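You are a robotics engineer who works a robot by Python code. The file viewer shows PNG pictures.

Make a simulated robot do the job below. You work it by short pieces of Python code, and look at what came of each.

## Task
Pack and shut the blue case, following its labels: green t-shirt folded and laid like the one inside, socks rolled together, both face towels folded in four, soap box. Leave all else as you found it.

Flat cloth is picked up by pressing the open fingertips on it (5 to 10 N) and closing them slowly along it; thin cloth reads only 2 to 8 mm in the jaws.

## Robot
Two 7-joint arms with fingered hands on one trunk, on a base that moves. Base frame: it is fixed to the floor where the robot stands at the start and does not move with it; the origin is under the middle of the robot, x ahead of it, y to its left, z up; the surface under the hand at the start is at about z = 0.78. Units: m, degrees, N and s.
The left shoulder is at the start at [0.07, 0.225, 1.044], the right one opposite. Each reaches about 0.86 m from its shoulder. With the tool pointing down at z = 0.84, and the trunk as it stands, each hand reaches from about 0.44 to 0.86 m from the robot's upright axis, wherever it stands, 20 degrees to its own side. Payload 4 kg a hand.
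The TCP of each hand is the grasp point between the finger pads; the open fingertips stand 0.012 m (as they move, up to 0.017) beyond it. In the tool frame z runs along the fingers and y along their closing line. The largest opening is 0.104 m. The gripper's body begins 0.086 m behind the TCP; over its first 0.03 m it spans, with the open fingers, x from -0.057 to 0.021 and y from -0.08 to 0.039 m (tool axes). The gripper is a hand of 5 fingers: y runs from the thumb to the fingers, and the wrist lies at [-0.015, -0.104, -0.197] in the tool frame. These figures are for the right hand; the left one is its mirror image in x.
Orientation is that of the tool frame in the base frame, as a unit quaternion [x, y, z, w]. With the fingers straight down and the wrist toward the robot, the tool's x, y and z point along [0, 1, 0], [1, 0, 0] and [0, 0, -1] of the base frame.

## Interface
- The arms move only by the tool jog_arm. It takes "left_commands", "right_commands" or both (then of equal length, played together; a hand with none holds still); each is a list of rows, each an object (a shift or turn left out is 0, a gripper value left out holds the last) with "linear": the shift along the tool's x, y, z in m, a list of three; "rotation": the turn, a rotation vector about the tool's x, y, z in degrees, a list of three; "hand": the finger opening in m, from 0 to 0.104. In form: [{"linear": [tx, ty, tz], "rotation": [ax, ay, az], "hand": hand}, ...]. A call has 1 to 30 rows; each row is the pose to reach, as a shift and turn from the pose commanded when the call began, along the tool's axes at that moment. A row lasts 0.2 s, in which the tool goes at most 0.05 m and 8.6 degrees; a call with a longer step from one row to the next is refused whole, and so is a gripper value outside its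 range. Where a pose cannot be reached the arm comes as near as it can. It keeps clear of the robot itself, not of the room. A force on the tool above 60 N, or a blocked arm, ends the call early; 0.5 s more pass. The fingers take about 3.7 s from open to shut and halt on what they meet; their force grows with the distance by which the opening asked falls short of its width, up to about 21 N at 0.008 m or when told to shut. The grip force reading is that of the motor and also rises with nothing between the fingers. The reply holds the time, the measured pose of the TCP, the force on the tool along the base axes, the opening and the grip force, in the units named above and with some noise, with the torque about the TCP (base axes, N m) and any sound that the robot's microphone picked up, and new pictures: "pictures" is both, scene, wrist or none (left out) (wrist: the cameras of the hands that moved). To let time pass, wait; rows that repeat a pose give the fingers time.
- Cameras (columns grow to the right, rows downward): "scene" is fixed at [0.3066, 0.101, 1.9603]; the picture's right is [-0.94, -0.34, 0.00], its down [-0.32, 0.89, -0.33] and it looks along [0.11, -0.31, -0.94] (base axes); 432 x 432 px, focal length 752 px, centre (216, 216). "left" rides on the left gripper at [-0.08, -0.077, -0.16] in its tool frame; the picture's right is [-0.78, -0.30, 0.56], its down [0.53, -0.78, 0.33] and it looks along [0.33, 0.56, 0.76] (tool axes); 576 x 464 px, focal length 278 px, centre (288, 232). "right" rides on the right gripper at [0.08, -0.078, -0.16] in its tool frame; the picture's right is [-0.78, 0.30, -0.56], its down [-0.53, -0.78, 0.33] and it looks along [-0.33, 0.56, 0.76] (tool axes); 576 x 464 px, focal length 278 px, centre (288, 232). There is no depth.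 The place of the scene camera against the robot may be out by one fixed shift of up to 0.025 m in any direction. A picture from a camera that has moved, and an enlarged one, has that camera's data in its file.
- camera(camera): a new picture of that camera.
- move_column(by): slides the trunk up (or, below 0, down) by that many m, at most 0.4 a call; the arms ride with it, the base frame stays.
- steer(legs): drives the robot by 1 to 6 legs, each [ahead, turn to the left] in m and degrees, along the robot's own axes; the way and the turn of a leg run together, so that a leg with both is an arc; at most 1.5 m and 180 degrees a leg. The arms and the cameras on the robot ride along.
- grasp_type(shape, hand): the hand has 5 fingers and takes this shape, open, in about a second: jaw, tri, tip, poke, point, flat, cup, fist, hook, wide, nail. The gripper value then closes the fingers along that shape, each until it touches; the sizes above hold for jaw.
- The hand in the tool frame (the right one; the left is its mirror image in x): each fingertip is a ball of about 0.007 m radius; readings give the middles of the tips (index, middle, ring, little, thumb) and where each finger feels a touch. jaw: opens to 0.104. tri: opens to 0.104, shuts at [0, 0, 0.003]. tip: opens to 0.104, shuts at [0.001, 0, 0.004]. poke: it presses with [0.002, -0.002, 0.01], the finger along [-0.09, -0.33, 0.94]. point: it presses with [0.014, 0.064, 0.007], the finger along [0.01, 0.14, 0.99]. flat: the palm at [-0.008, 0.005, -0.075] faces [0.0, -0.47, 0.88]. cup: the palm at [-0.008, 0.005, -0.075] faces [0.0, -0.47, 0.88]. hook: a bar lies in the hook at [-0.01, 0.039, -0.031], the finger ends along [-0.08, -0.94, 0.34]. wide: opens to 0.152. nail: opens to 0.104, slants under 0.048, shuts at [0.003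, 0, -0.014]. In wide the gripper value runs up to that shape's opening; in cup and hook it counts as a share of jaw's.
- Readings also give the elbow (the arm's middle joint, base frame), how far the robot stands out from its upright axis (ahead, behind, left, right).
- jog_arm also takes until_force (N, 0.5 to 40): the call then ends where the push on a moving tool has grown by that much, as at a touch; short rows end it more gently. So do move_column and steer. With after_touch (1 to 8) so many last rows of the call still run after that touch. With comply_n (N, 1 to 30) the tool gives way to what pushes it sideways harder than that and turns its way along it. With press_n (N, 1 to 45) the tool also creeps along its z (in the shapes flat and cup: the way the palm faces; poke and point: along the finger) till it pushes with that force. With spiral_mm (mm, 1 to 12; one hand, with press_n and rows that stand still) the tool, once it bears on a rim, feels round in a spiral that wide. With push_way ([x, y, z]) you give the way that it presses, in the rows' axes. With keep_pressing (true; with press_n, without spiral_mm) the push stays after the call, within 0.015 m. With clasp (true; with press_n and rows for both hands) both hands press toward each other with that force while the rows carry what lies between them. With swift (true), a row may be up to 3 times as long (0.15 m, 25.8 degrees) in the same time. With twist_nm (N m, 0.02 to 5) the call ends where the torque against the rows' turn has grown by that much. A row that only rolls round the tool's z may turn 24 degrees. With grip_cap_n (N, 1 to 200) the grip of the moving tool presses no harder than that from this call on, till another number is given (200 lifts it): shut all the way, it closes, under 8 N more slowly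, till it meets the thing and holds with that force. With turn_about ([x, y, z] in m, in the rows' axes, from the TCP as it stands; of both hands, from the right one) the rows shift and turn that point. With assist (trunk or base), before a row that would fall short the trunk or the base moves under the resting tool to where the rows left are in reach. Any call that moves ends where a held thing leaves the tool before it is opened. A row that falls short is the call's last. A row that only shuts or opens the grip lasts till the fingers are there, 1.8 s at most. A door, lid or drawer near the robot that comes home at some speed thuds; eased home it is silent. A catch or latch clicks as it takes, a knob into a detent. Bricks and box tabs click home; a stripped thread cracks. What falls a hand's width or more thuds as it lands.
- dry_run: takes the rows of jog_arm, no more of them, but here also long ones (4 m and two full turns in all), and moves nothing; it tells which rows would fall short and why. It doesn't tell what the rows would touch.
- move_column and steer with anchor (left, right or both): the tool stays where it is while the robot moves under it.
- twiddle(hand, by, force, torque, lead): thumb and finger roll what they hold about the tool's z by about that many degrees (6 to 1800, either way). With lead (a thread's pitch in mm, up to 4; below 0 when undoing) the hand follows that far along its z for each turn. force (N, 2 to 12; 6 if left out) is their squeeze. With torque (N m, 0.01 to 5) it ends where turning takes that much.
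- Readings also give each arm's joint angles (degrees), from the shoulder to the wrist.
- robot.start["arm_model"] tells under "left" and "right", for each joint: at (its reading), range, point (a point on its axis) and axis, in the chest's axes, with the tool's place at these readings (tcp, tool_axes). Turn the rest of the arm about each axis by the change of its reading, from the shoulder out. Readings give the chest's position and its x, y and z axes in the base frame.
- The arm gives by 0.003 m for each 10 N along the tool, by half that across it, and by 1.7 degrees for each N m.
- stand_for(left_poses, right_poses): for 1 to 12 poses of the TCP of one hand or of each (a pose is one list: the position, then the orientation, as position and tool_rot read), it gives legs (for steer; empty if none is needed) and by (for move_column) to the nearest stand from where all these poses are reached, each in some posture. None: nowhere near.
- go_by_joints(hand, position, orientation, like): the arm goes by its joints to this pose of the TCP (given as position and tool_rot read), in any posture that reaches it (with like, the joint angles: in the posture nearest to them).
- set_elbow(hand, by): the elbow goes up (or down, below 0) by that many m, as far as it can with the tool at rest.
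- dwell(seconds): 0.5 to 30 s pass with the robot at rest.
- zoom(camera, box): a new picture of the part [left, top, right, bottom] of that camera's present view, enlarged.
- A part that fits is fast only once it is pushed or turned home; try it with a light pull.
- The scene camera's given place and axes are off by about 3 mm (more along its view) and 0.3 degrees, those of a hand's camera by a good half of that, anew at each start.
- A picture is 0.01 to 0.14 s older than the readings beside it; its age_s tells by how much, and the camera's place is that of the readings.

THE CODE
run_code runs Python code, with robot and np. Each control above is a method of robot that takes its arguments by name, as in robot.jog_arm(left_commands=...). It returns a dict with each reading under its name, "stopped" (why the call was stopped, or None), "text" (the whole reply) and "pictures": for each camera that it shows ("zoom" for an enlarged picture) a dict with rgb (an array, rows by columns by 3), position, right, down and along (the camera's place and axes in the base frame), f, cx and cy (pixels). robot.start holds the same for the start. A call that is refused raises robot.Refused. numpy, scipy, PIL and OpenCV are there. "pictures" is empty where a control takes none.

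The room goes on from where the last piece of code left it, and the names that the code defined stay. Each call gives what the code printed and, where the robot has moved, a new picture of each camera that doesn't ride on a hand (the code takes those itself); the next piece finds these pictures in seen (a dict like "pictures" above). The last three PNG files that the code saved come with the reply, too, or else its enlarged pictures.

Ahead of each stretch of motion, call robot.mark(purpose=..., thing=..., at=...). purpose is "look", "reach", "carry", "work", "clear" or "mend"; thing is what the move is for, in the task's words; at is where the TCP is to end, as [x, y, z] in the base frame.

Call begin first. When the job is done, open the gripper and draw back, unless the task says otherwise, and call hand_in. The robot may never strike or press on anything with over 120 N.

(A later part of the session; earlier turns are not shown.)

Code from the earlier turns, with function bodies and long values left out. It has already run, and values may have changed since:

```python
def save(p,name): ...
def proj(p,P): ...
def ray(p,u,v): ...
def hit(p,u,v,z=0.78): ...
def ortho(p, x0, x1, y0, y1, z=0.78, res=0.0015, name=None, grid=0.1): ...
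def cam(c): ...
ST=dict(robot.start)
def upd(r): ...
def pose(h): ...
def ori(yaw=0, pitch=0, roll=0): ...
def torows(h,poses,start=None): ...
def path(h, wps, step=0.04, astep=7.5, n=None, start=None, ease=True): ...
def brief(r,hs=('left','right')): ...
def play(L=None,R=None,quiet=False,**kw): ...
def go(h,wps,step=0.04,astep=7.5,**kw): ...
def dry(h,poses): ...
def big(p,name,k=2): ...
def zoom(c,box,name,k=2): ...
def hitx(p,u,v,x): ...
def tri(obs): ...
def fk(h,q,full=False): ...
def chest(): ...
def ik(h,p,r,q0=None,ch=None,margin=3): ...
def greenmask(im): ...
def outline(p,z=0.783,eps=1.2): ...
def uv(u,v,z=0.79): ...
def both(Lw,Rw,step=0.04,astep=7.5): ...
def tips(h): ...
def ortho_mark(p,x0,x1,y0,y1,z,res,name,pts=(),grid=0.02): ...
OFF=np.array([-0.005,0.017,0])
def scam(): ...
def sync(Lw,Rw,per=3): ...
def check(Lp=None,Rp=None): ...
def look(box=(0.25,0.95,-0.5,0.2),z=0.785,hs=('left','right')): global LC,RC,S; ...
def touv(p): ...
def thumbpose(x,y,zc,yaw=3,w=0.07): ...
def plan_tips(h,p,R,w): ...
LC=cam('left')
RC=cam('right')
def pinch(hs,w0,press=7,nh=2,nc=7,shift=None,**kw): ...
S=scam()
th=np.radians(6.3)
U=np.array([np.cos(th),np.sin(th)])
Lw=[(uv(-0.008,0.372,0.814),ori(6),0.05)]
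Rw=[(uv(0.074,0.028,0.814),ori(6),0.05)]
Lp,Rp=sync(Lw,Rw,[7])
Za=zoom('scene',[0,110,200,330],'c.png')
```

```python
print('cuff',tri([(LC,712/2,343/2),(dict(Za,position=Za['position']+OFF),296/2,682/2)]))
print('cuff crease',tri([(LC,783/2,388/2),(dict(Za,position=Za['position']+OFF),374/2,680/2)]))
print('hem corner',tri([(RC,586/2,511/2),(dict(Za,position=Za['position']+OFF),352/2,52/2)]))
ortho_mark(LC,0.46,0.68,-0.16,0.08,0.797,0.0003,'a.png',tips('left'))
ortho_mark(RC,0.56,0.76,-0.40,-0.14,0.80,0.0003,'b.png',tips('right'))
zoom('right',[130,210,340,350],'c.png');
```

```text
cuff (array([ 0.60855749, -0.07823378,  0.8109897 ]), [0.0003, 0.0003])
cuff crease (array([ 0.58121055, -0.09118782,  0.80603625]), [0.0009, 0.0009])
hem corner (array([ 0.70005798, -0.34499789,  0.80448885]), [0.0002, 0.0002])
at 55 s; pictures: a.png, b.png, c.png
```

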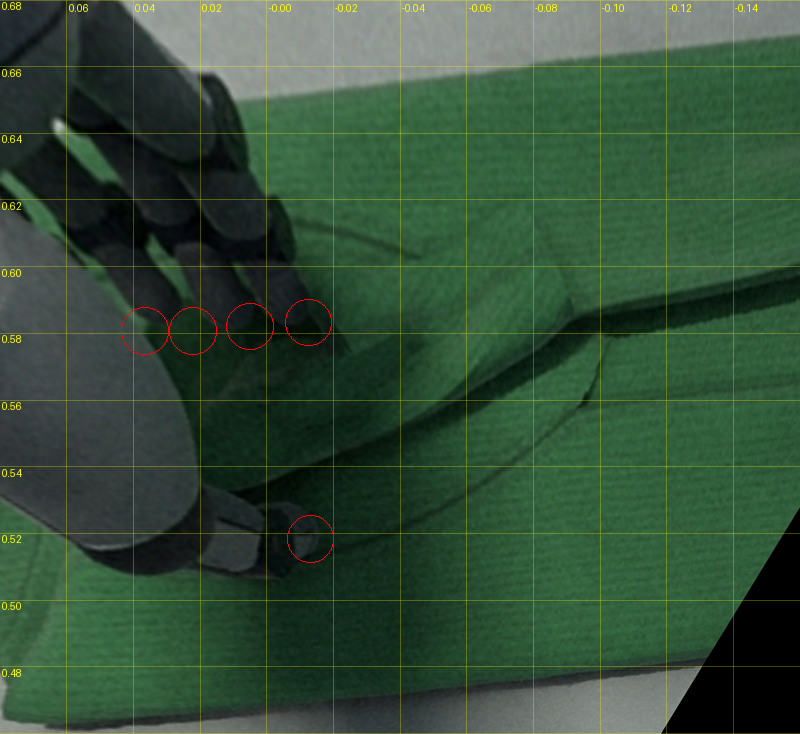

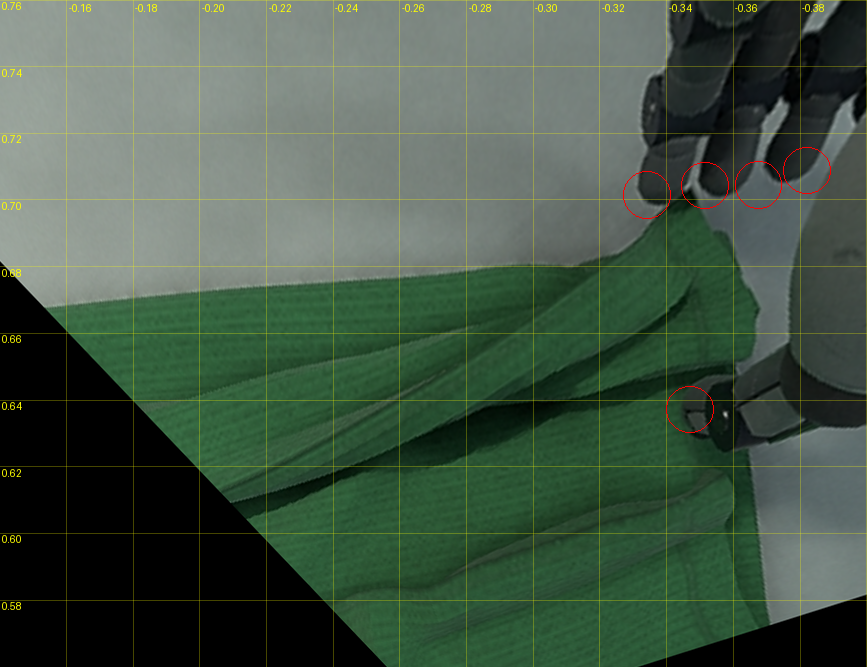

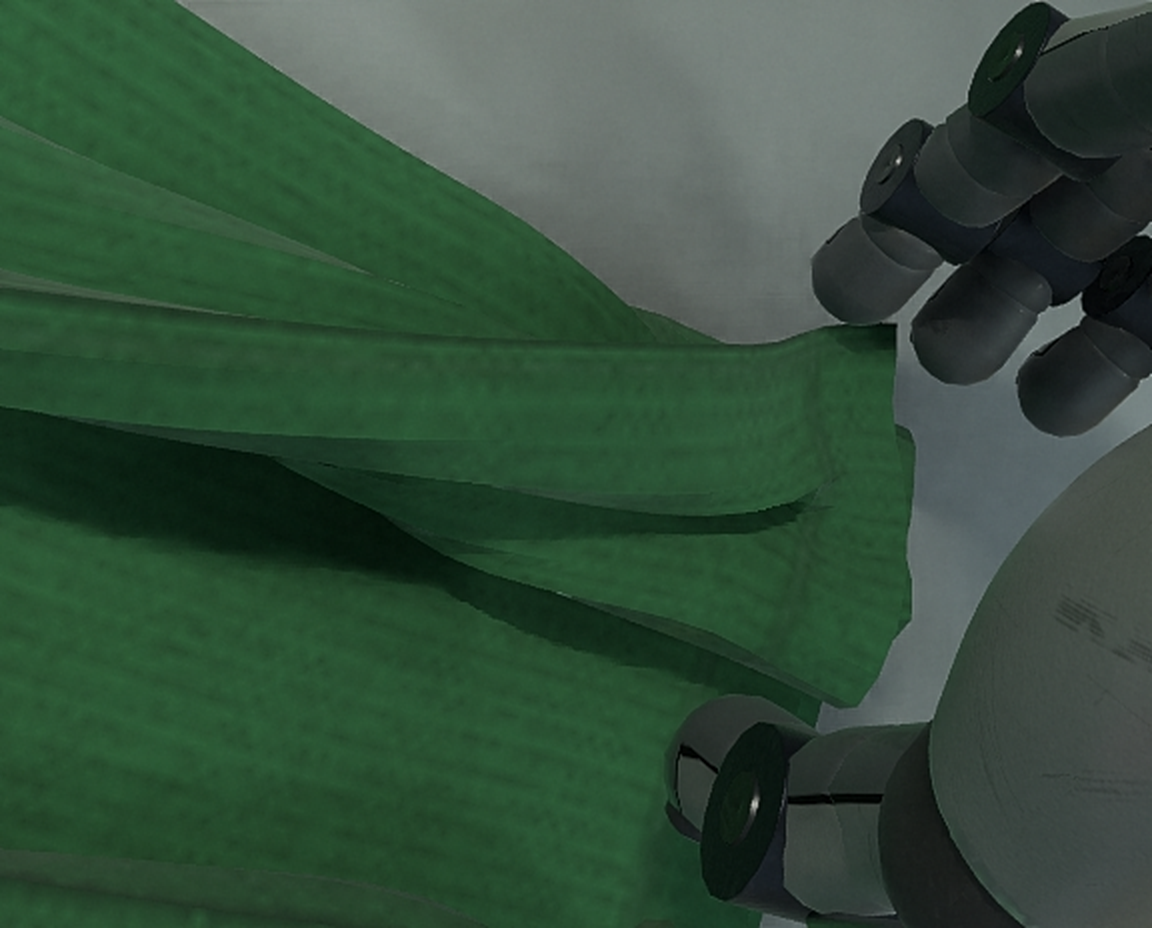

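```python
def fingpose(h,x,y,zc,yaw,pitch=-8,w=0.06):
    s=1 if h=='right' else -1
    R=ori(yaw,pitch); return (np.array([x,y,zc])-R.apply([s*0.0055,w/2+0.007,0.004]),R,w)
Lw=[fingpose('left',0.605,-0.045,0.825,22),fingpose('left',0.612,-0.058,0.803,28),fingpose('left',0.575,-0.062,0.802,28),fingpose('left',0.540,-0.042,0.802,22),fingpose('left',0.505,-0.022,0.803,18),fingpose('left',0.495,-0.015,0.84,15)]
Rw=[fingpose('right',0.690,-0.295,0.826,18),fingpose('right',0.679,-0.282,0.801,22),fingpose('right',0.655,-0.305,0.801,18),fingpose('right',0.628,-0.325,0.801,10),fingpose('right',0.598,-0.335,0.802,6),fingpose('right',0.588,-0.335,0.84,6)]
Lp,Rp=sync(Lw,Rw,[3,2,3,3,3,2])
if check(Lp,Rp):
    robot.mark(purpose='work',thing='green t-shirt, smooth the far side',at=Lw[-1][0].tolist())
    r=play(Lp,Rp); look()
```

```text
t 58.5 stopped: None
  left [ 0.4579 -0.0187  0.8486] y [ 0.96  0.26 -0.13] z [-0.13 -0.04 -0.99] F [-1.8, -0.4, -0.8] w 0.0594 gf 0.0 J [99.9, 11.4, -94.8, 123.4, 72.9, -99.7, 126.0] elb [0.472, 0.271, 1.097]
  right [ 0.5517 -0.3447  0.8489] y [ 0.98  0.11 -0.13] z [-0.13 -0.01 -0.99] F [-0.7, -1.0, -0.4] w 0.0594 gf 0.1 J [-24.0, 117.5, 12.5, 119.4, 86.1, -42.0, 40.6] elb [0.231, -0.516, 1.177]
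   left joints allow a turn about the tool's z of: [280.0, -60.0] | right joints allow a turn about the tool's z of: [150.0, -190.0]
at 58 s; pictures: scene, a.png, b.png, c.png
```

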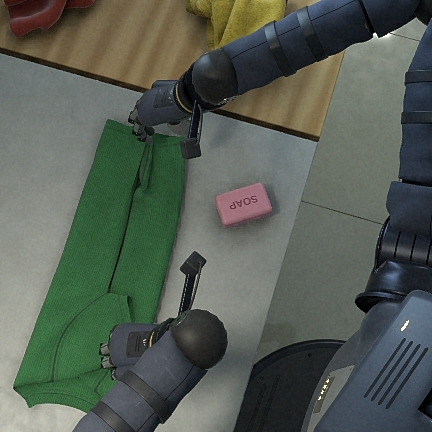

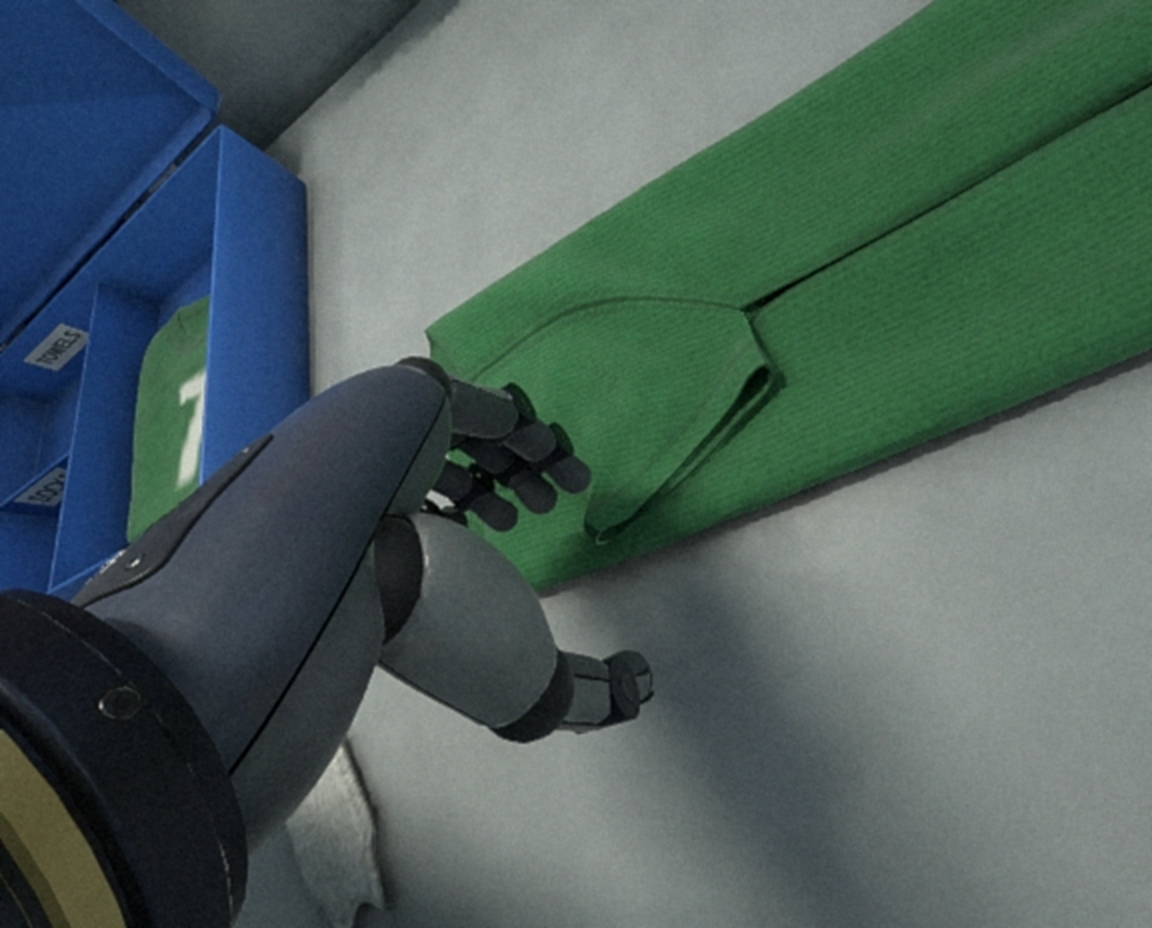

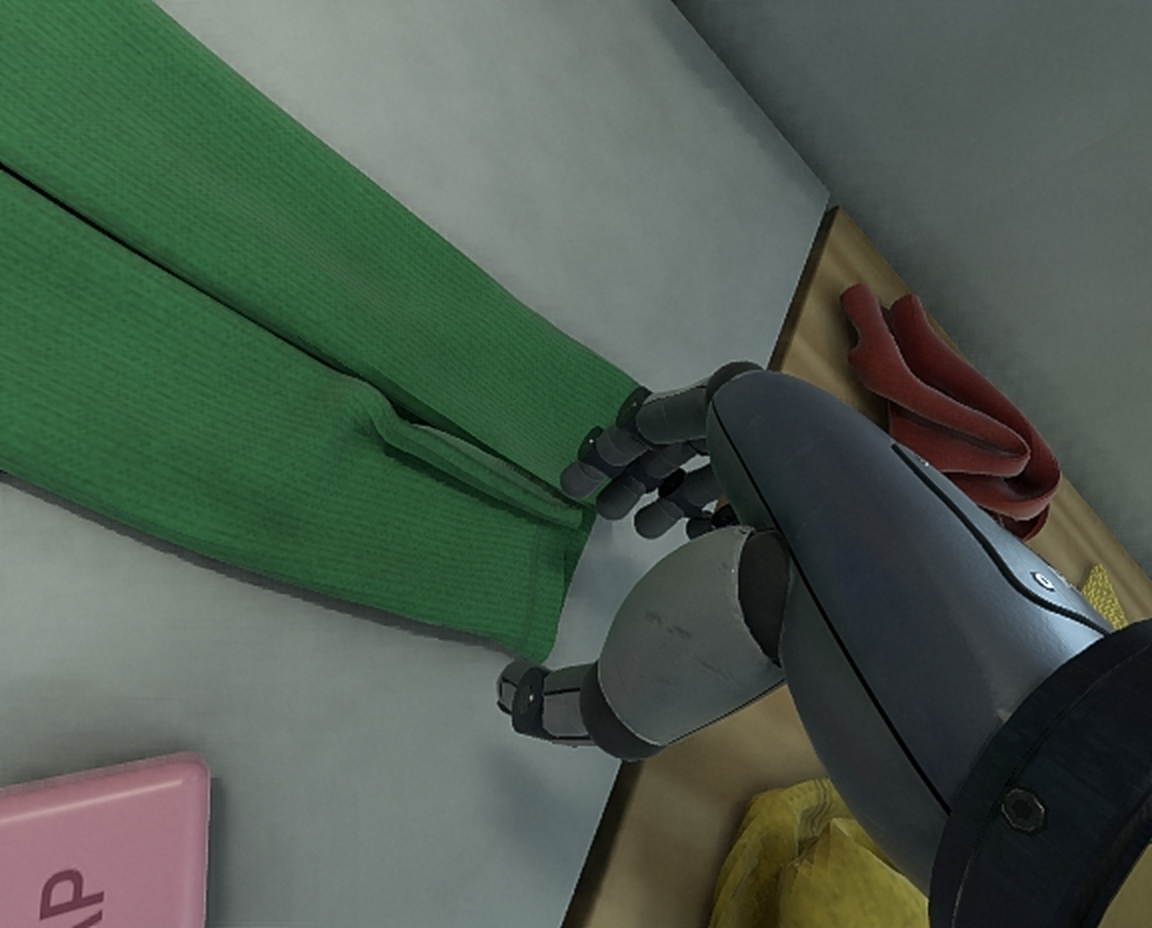

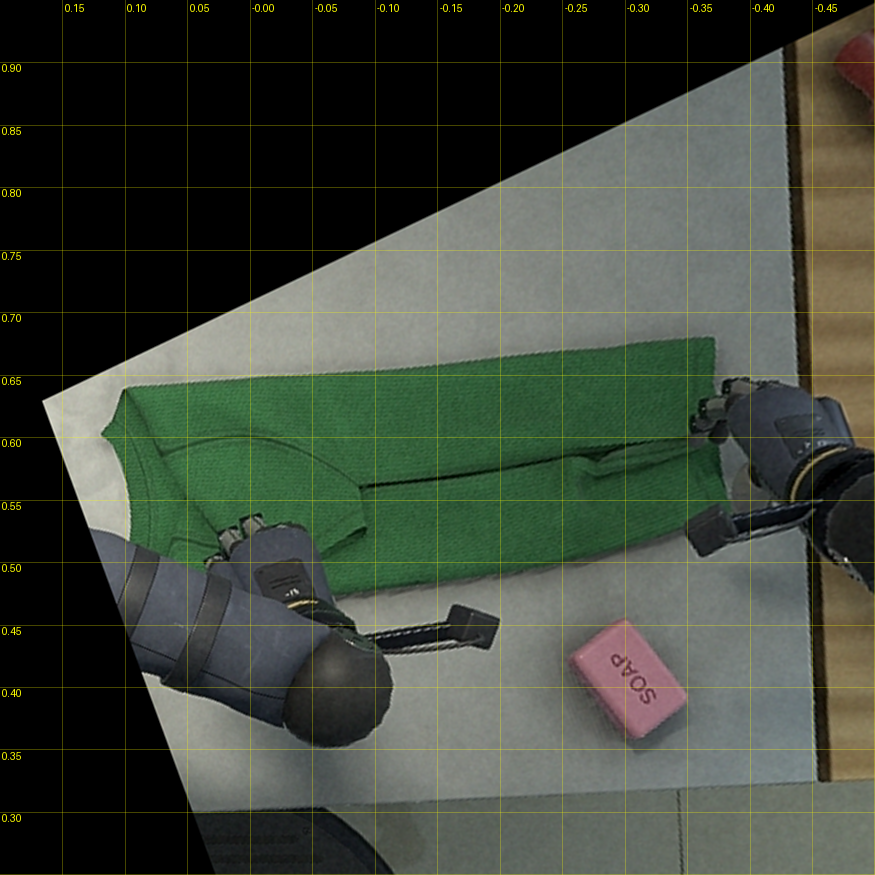

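```python
HEM=np.array([0.604,-0.377]); th=np.radians(6.5); U=np.array([np.cos(th),np.sin(th)]); V=np.array([-U[1],U[0]])
c,C=chest()
q0=np.array(ST['right_joint angles'])
qa,e1,e2,el=ik('right',[0.52,-0.40,0.95],ori(20),q0=q0); print(qa.round(),e1,el)
for yaw in (96,):
  for seed in ([60,60,-70,100,60,-70,60],[90,60,-90,100,90,-60,120],[40,70,-50,100,100,-40,120],[30,80,-40,100,130,-20,100]):
    q,e1,e2,el=ik('right',uv(0,0.045,0.93),ori(yaw),q0=seed); print(yaw,q.round(),round(e1,2),round(e2,2),el.round(2))
    T=np.array([C@fk('right',qa+(q-qa)*t)[0]+c for t in np.linspace(0,1,7)]); print(T.round(2).tolist())
    qq=q
    for v,z in [(0.045,0.795),(0.15,0.95),(0.3,0.95),(0.42,0.82)]:
        qq,e1,e2,el=ik('right',uv(0,v,z),ori(yaw),q0=qq); print('   ',v,qq.round(),round(e1,1),round(e2,1),el.round(2))
```

```text
[ 20. 111. -15. 116. 111. -50.  -1.] 0.004101551498214728 [ 0.12822062 -0.53430371  1.1569825 ]
96 [  70.   53.  -41.   77.  107. -108.  -67.] 0.0 0.0 [ 0.35 -0.48  0.99]
[[0.52, -0.4, 0.95], [0.53, -0.42, 0.94], [0.53, -0.43, 0.93], [0.55, -0.42, 0.91], [0.56, -0.4, 0.91], [0.58, -0.37, 0.91], [0.6, -0.33, 0.93]]
    0.045 [ 55.  54. -43.  78. 104. -95. -77.] 0.0 0.0 [ 0.32 -0.49  0.94]
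    0.15 [  72.   46.  -43.   88.  108. -102.  -50.] 0.0 0.0 [ 0.38 -0.45  0.98]
    0.3 [ 75.  32. -49.  95. 101. -93. -33.] 0.0 0.0 [ 0.43 -0.38  0.98]
    0.42 [ 64.  19. -60.  95.  85. -79. -30.] 0.0 0.0 [ 0.44 -0.32  0.91]
96 [  82.   58.  -63.   77.  118. -100.  -70.] 0.0 0.0 [ 0.34 -0.5   1.03]
[[0.52, -0.4, 0.95], [0.52, -0.43, 0.94], [0.53, -0.43, 0.92], [0.54, -0.42, 0.9], [0.56, -0.39, 0.9], [0.58, -0.36, 0.91], [0.6, -0.33, 0.93]]
    0.045 [ 68.  60. -66.  78. 115. -86. -81.] 0.0 0.0 [ 0.32 -0.5   0.98]
    0.15 [ 85.  53. -64.  88. 118. -92. -55.] 0.0 0.0 [ 0.36 -0.48  1.03]
    0.3 [ 87.  38. -67.  95. 112. -81. -37.] 0.0 0.0 [ 0.42 -0.41  1.04]
    0.42 [ 77.  24. -77.  95.  96. -66. -30.] 0.0 0.0 [ 0.45 -0.34  0.98]
96 [ -62.  144.   21.   43.  161. -112.  169.] 93.34 78.08 [ 0.4  -0.41  1.15]
[[0.52, -0.4, 0.95], [0.51, -0.44, 0.94], [0.52, -0.46, 0.95], [0.55, -0.47, 0.95], [0.58, -0.47, 0.95], [0.6, -0.45, 0.93], [0.61, -0.42, 0.9]]
    0.045 [-63.  91.  29. 110. 161. -22. 169.] 70.6 71.6 [ 0.17 -0.55  1.03]
    0.15 [  8.  59. -35. 141. 161.  43. 169.] 95.9 83.1 [ 0.19 -0.5   0.87]
    0.3 [ 27. -20. -24. 127. 161. 112. 111.] 55.9 54.9 [ 0.31 -0.1   0.78]
    0.42 [ 16. -20. -39. 118. 161. 107. 123.] 41.2 44.3 [ 0.25 -0.1   0.75]
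96 [ -62.  144.   21.   43.  161. -112.  169.] 93.35 78.08 [ 0.4  -0.41  1.15]
[[0.52, -0.4, 0.95], [0.51, -0.44, 0.94], [0.52, -0.46, 0.95], [0.55, -0.47, 0.95], [0.58, -0.47, 0.95], [0.6, -0.45, 0.93], [0.61, -0.42, 0.9]]
    0.045 [-63.  91.  29. 110. 161. -22. 169.] 70.6 71.6 [ 0.17 -0.55  1.03]
    0.15 [  8.  59. -35. 141. 161.  43. 169.] 95.9 83.1 [ 0.19 -0.5   0.87]
    0.3 [ 27. -20. -24. 127. 161. 112. 111.] 55.9 54.9 [ 0.31 -0.1   0.78]
    0.42 [ 16. -20. -39. 118. 161. 107. 123.] 41.2 44.3 [ 0.25 -0.1   0.75]
at 58 s; pictures: none, as the robot has not moved
```

```python
robot.mark(purpose='reach',thing='green t-shirt, hem',at=uv(0,0.04,0.91).tolist())
Lp,Rp=both([([0.46,0.05,0.92],ori(0),0.06),([0.50,0.25,0.95],ori(-40),0.06)],[([0.53,-0.39,0.94],ori(20),0.06)])
if check(Lp,Rp):
    r=play(Lp,Rp)
    q0=np.array(ST['right_joint angles']); c,C=chest()
    q,e1,e2,el=ik('right',uv(0,0.04,0.90),ori(96),q0=[75,55,-52,77,112,-100,-68]); print(q.round(),e1)
    T=np.array([C@fk('right',q0+(q-q0)*t)[0]+c for t in np.linspace(0,1,9)]); print(T.round(2).tolist())
```

```text
t 60.7 stopped: None
  left [0.5012 0.2499 0.9491] y [ 0.76 -0.65 -0.  ] z [-0. -0. -1.] F [-1.2, -2.6, 1.2] w 0.0594 gf 0.0 J [100.2, 79.6, -79.2, 127.8, 98.3, -68.7, 10.4] elb [0.226, 0.546, 1.061]
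  right [ 0.531  -0.39    0.9401] y [ 0.94  0.34 -0.  ] z [-0.  0. -1.] F [-0.7, -1.0, 1.5] w 0.0594 gf 0.1 J [18.4, 100.5, -7.5, 116.3, 100.7, -58.8, 5.8] elb [0.15, -0.55, 1.104]
   left joints allow a turn about the tool's z of: [190.0, -160.0] | right joints allow a turn about the tool's z of: [170.0, -170.0]
[  73.   57.  -52.   77.  112. -101.  -71.] 8.462973965605843e-05
[[0.53, -0.39, 0.94], [0.53, -0.41, 0.93], [0.54, -0.42, 0.92], [0.54, -0.42, 0.9], [0.55, -0.41, 0.89], [0.56, -0.39, 0.89], [0.57, -0.38, 0.88], [0.59, -0.36, 0.89], [0.6, -0.34, 0.9]]
at 61 s; pictures: scene
```

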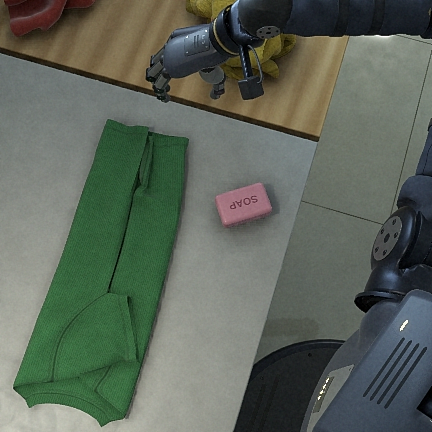

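```python
r=upd(robot.go_by_joints(hand='right',position=uv(0,0.04,0.89).tolist(),orientation=ori(96).as_quat().tolist(),like=[float(a) for a in q])); brief(r,['right'])
look(hs=('right',))
ortho_mark(RC,0.50,0.72,-0.42,-0.18,0.787,0.0003,'a.png',tips('right'));
```

```text
t 62.9 stopped: None
  right [ 0.5998 -0.337   0.8895] y [-0.1   0.99 -0.  ] z [ 0. -0. -1.] F [-0.2, 2.0, 1.7] w 0.0594 gf 0.1 J [72.9, 58.1, -55.3, 77.9, 113.2, -98.6, -72.5] elb [0.333, -0.497, 0.999]
at 63 s; pictures: scene, b.png, c.png, a.png
```

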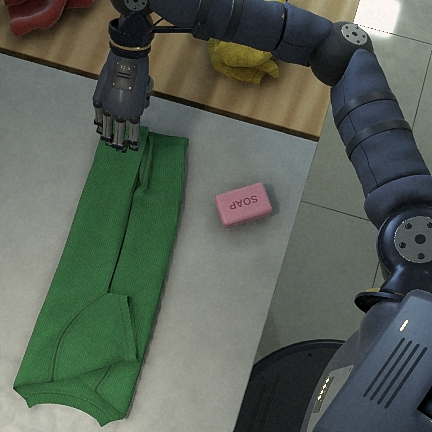

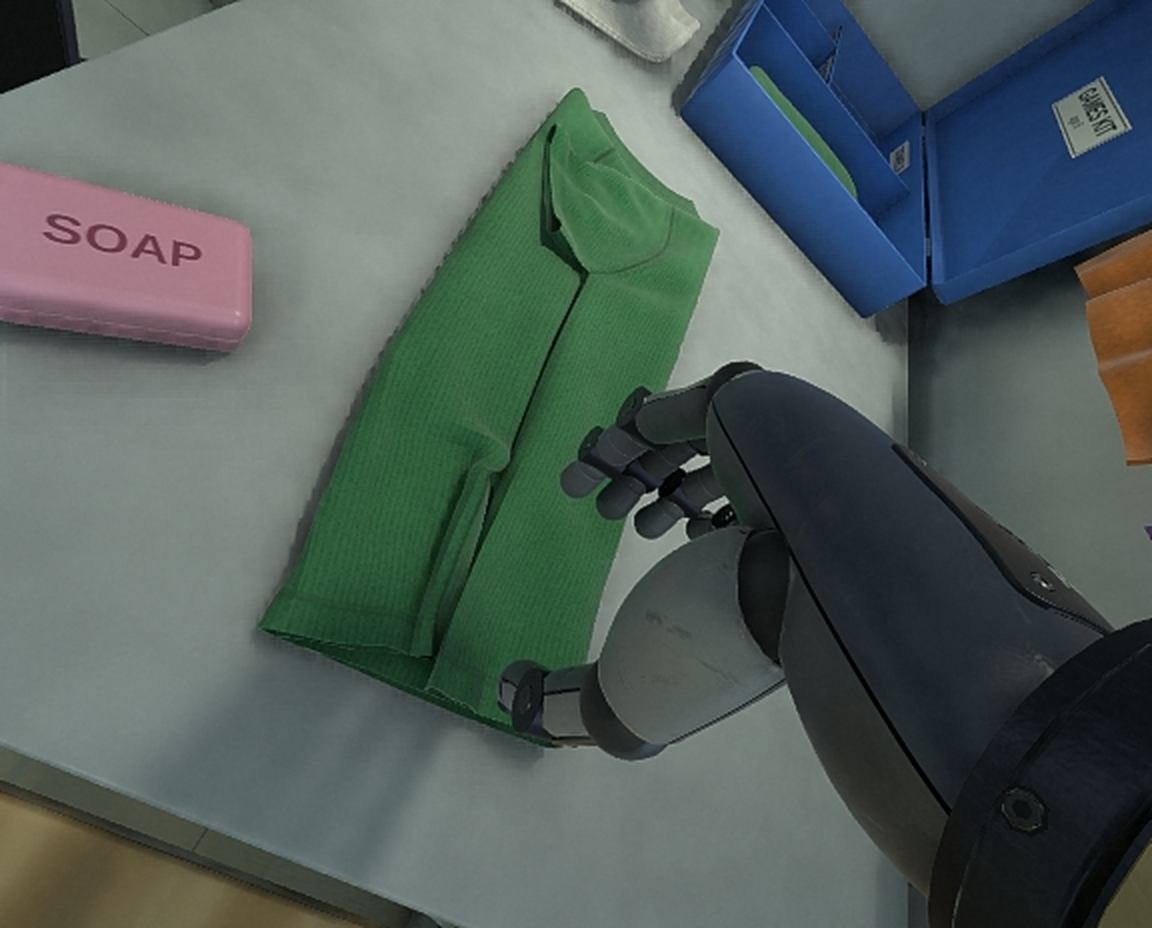

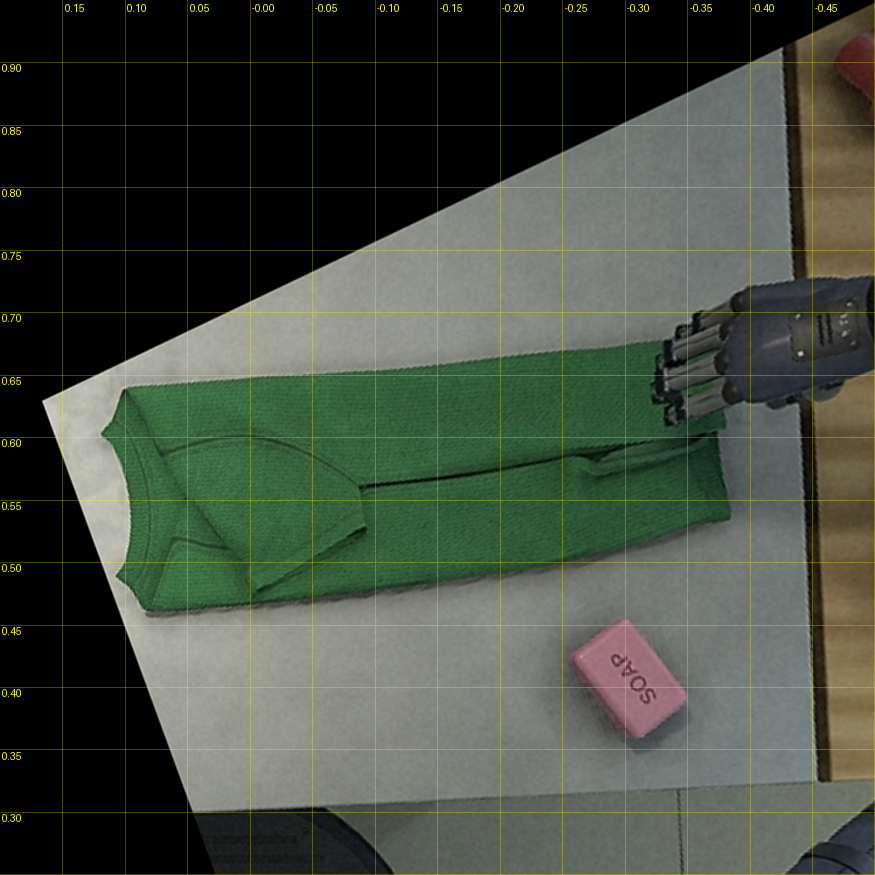

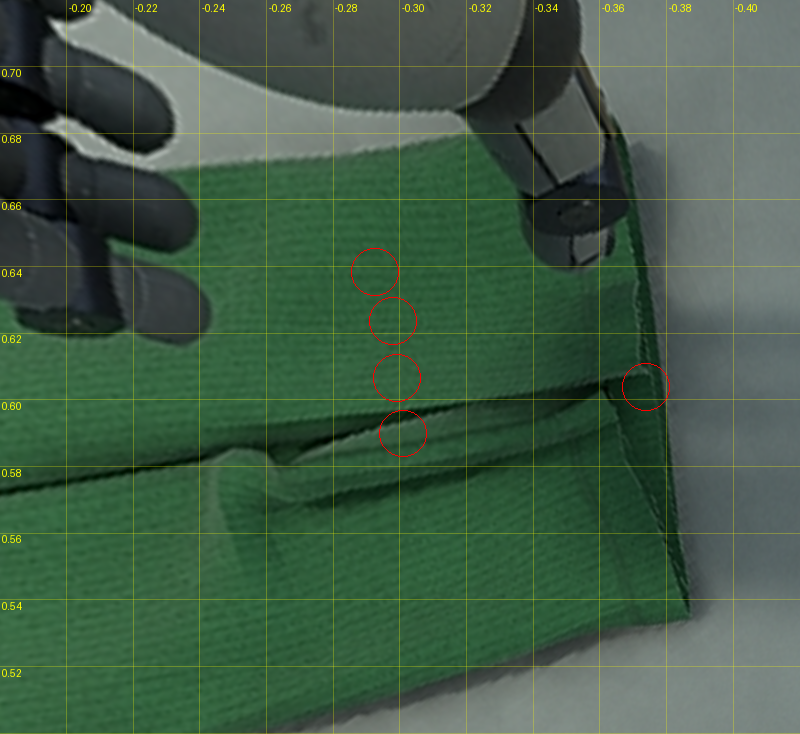

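```python
P=np.array([0.598,-0.327,0.802])
_,Rp=sync(None,[(P+[0,0,0.02],ori(97),0.06),(P,ori(97),0.06)],[3,2])
robot.mark(purpose='reach',thing='green t-shirt, hem',at=P.tolist())
r=play(None,Rp)
r=pinch(['right'],0.06,press=8,nh=3,nc=9)
look(hs=('right',))
zoom('right',[140,160,380,400],'a.png');
```

```text
t 64.3 stopped: None
  right [ 0.5975 -0.327   0.8023] y [-0.12  0.99  0.01] z [-0.    0.01 -1.  ] F [0.4, 0.9, 0.5] w 0.0594 gf 0.0 J [62.7, 57.7, -56.0, 78.7, 110.8, -90.5, -78.7] elb [0.324, -0.495, 0.966]
   right joints allow a turn about the tool's z of: [230.0, -100.0]
t 69.0 stopped: None
  right [ 0.5976 -0.3245  0.7947] y [-0.13  0.99  0.01] z [ 0.01  0.01 -1.  ] F [0.6, 2.9, 9.4] w 0.015 gf 21.3 J [61.6, 57.5, -55.8, 78.6, 110.7, -89.5, -79.7] elb [0.323, -0.494, 0.962]
   right joints allow a turn about the tool's z of: [220.0, -100.0]
at 69 s; pictures: scene, b.png, c.png, a.png
```

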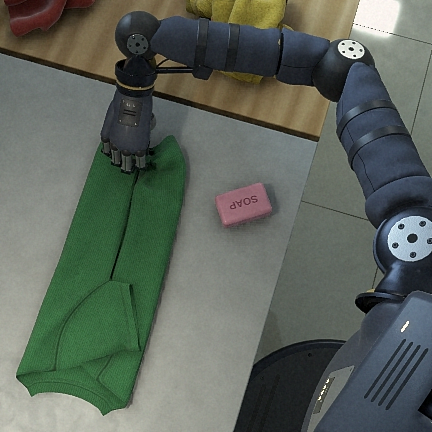

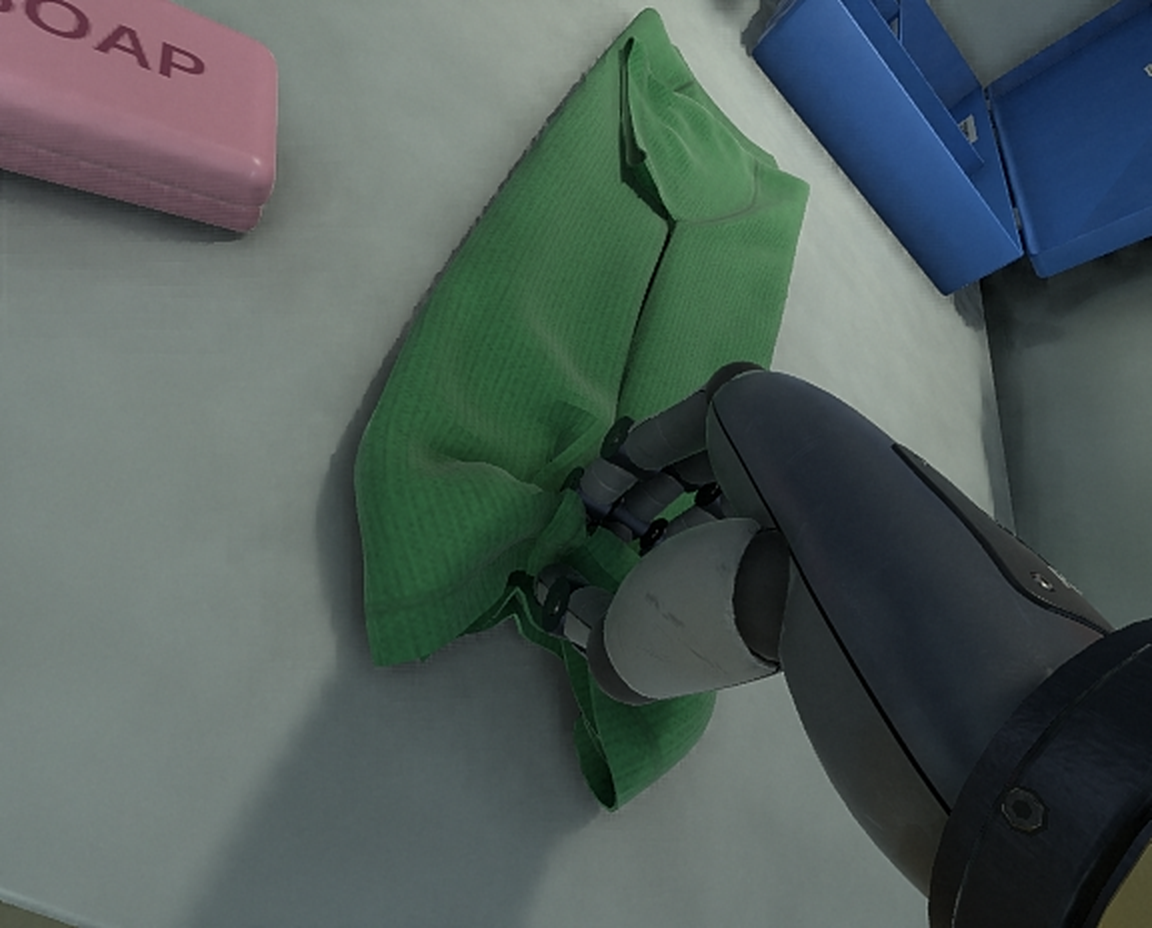

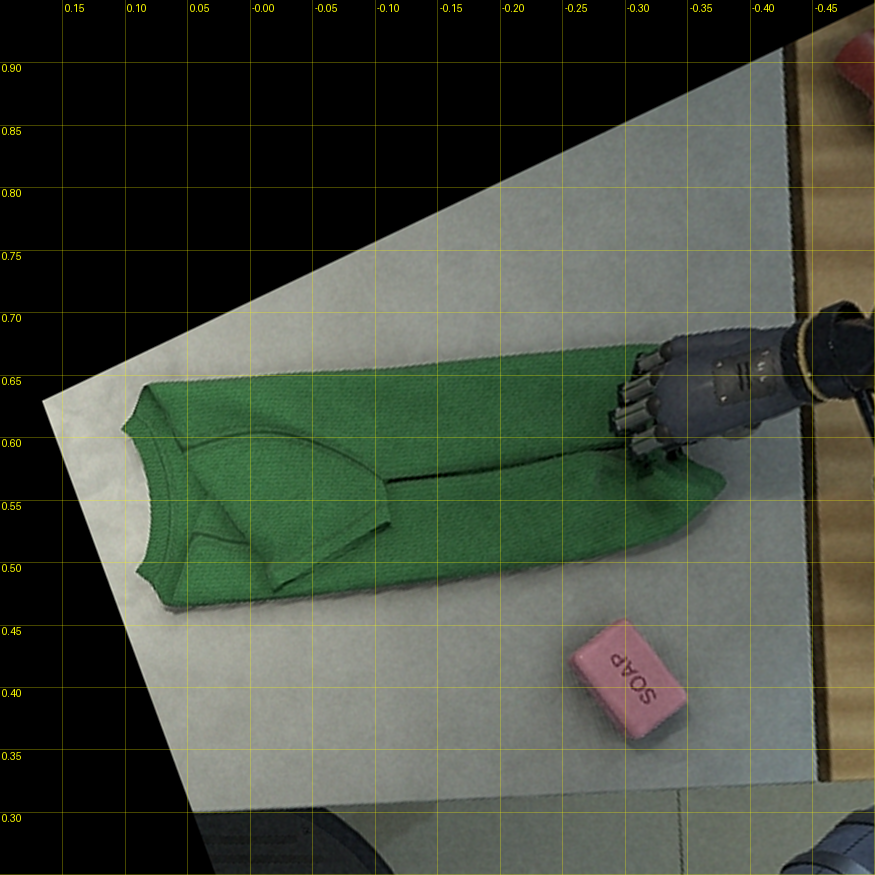

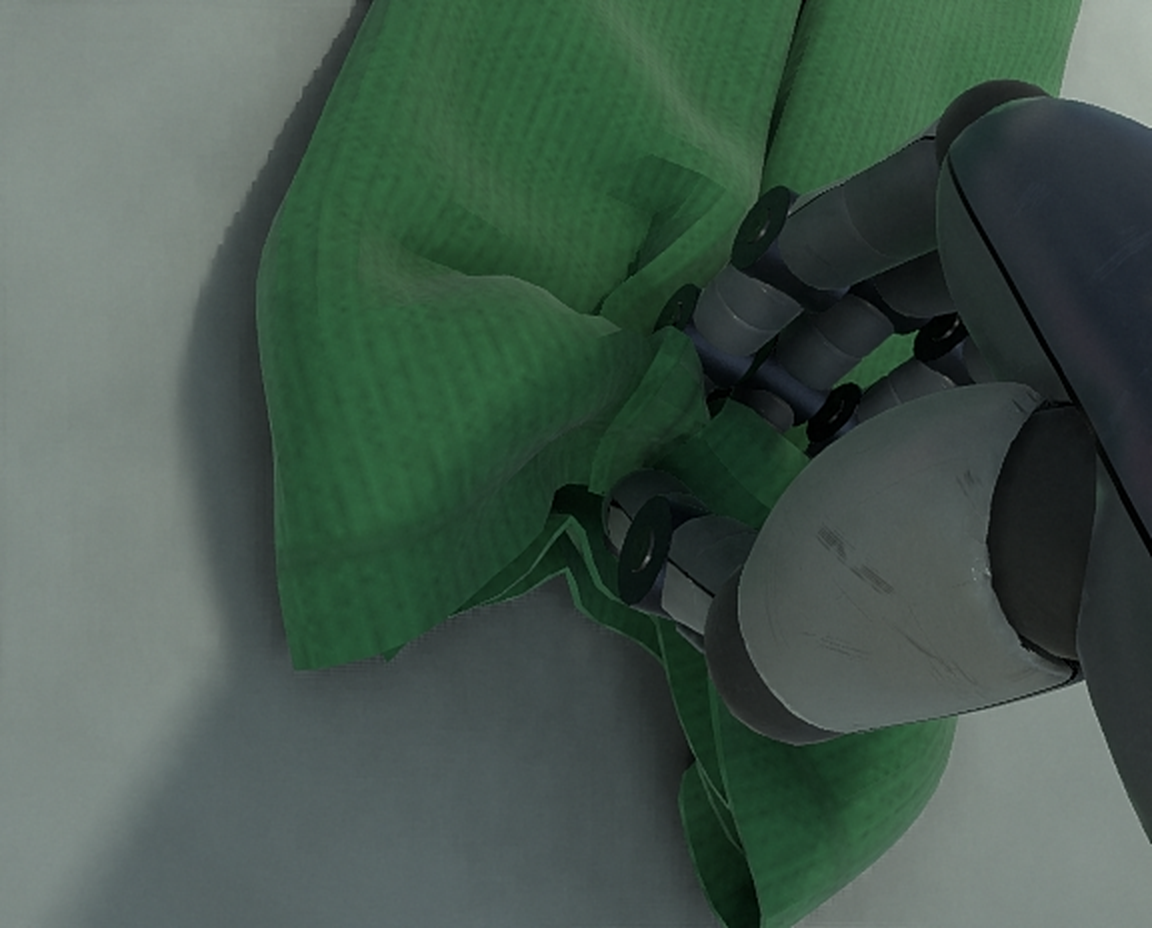

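```python
HEM=np.array([0.606,-0.396]); print(touv(pose('right')[0]))
Rw=[(uv(0,0.085,0.845),ori(97)),(uv(0,0.13,0.905),ori(97)),(uv(0,0.20,0.938),ori(97)),(uv(0,0.27,0.938),ori(97))]
_,Rp=sync(None,Rw,3)
if check(None,Rp):
    robot.mark(purpose='work',thing='green t-shirt, fold in half',at=uv(0,0.40,0.82).tolist())
    r=play(None,Rp); look()
```

```text
[-0.     0.072]
t 71.9 stopped: None
  right [ 0.5767 -0.1286  0.9317] y [-0.12  0.99 -0.01] z [-0.01 -0.01 -1.  ] F [-0.7, 0.1, 0.6] w 0.0081 gf 21.4 J [78.4, 40.9, -57.5, 94.3, 108.8, -89.3, -41.9] elb [0.407, -0.428, 1.001]
   right joints allow a turn about the tool's z of: [230.0, -130.0]
at 72 s; pictures: scene, a.png, b.png, c.png
```

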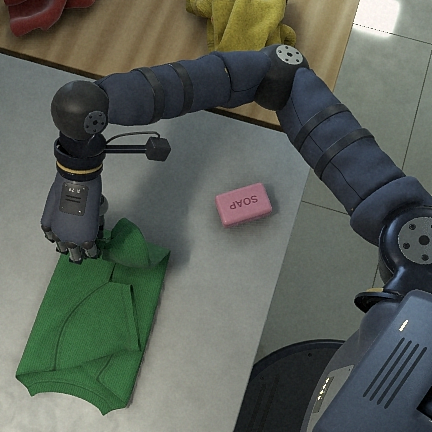

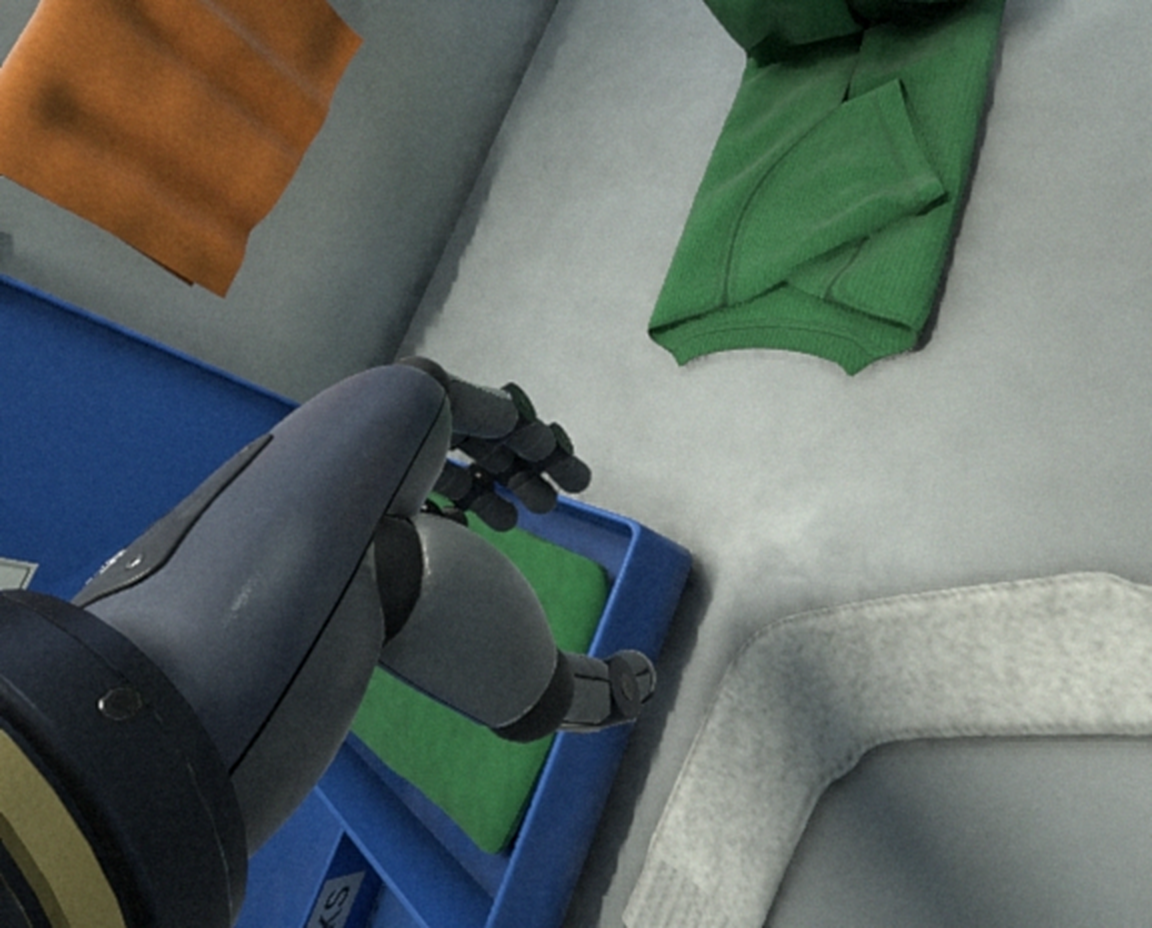

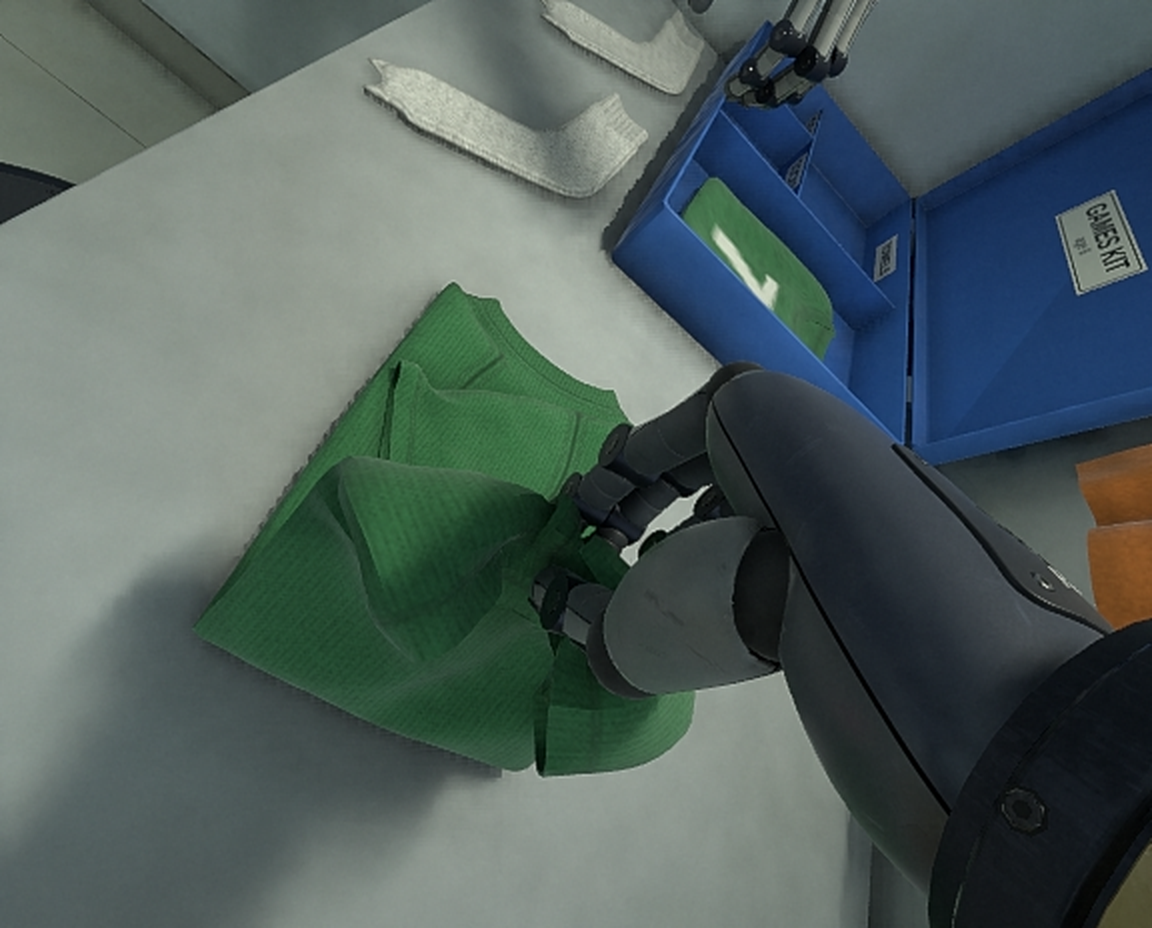

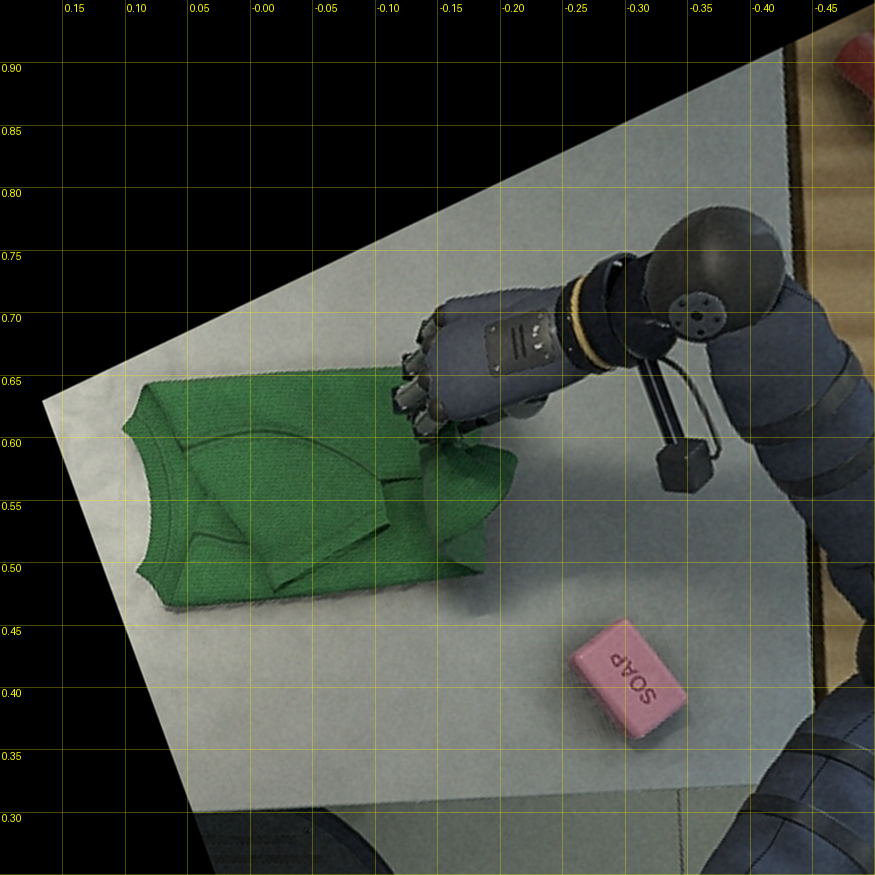

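```python
Rw=[(uv(0,0.33,0.905),ori(97)),(uv(0,0.378,0.862),ori(97)),(uv(0,0.402,0.826),ori(97))]
_,Rp=sync(None,Rw,3)
if check(None,Rp):
    r=play(None,Rp); look()
```

```text
t 74.5 stopped: None
  right [0.562  0.004  0.8268] y [-0.12  0.99  0.01] z [ 0.    0.01 -1.  ] F [0.8, 0.6, 0.4] w 0.0065 gf 21.0 J [70.1, 27.3, -66.7, 96.3, 93.8, -73.5, -33.6] elb [0.436, -0.36, 0.948]
   right joints allow a turn about the tool's z of: [190.0, -140.0]
at 75 s; pictures: scene, a.png, b.png, c.png
```

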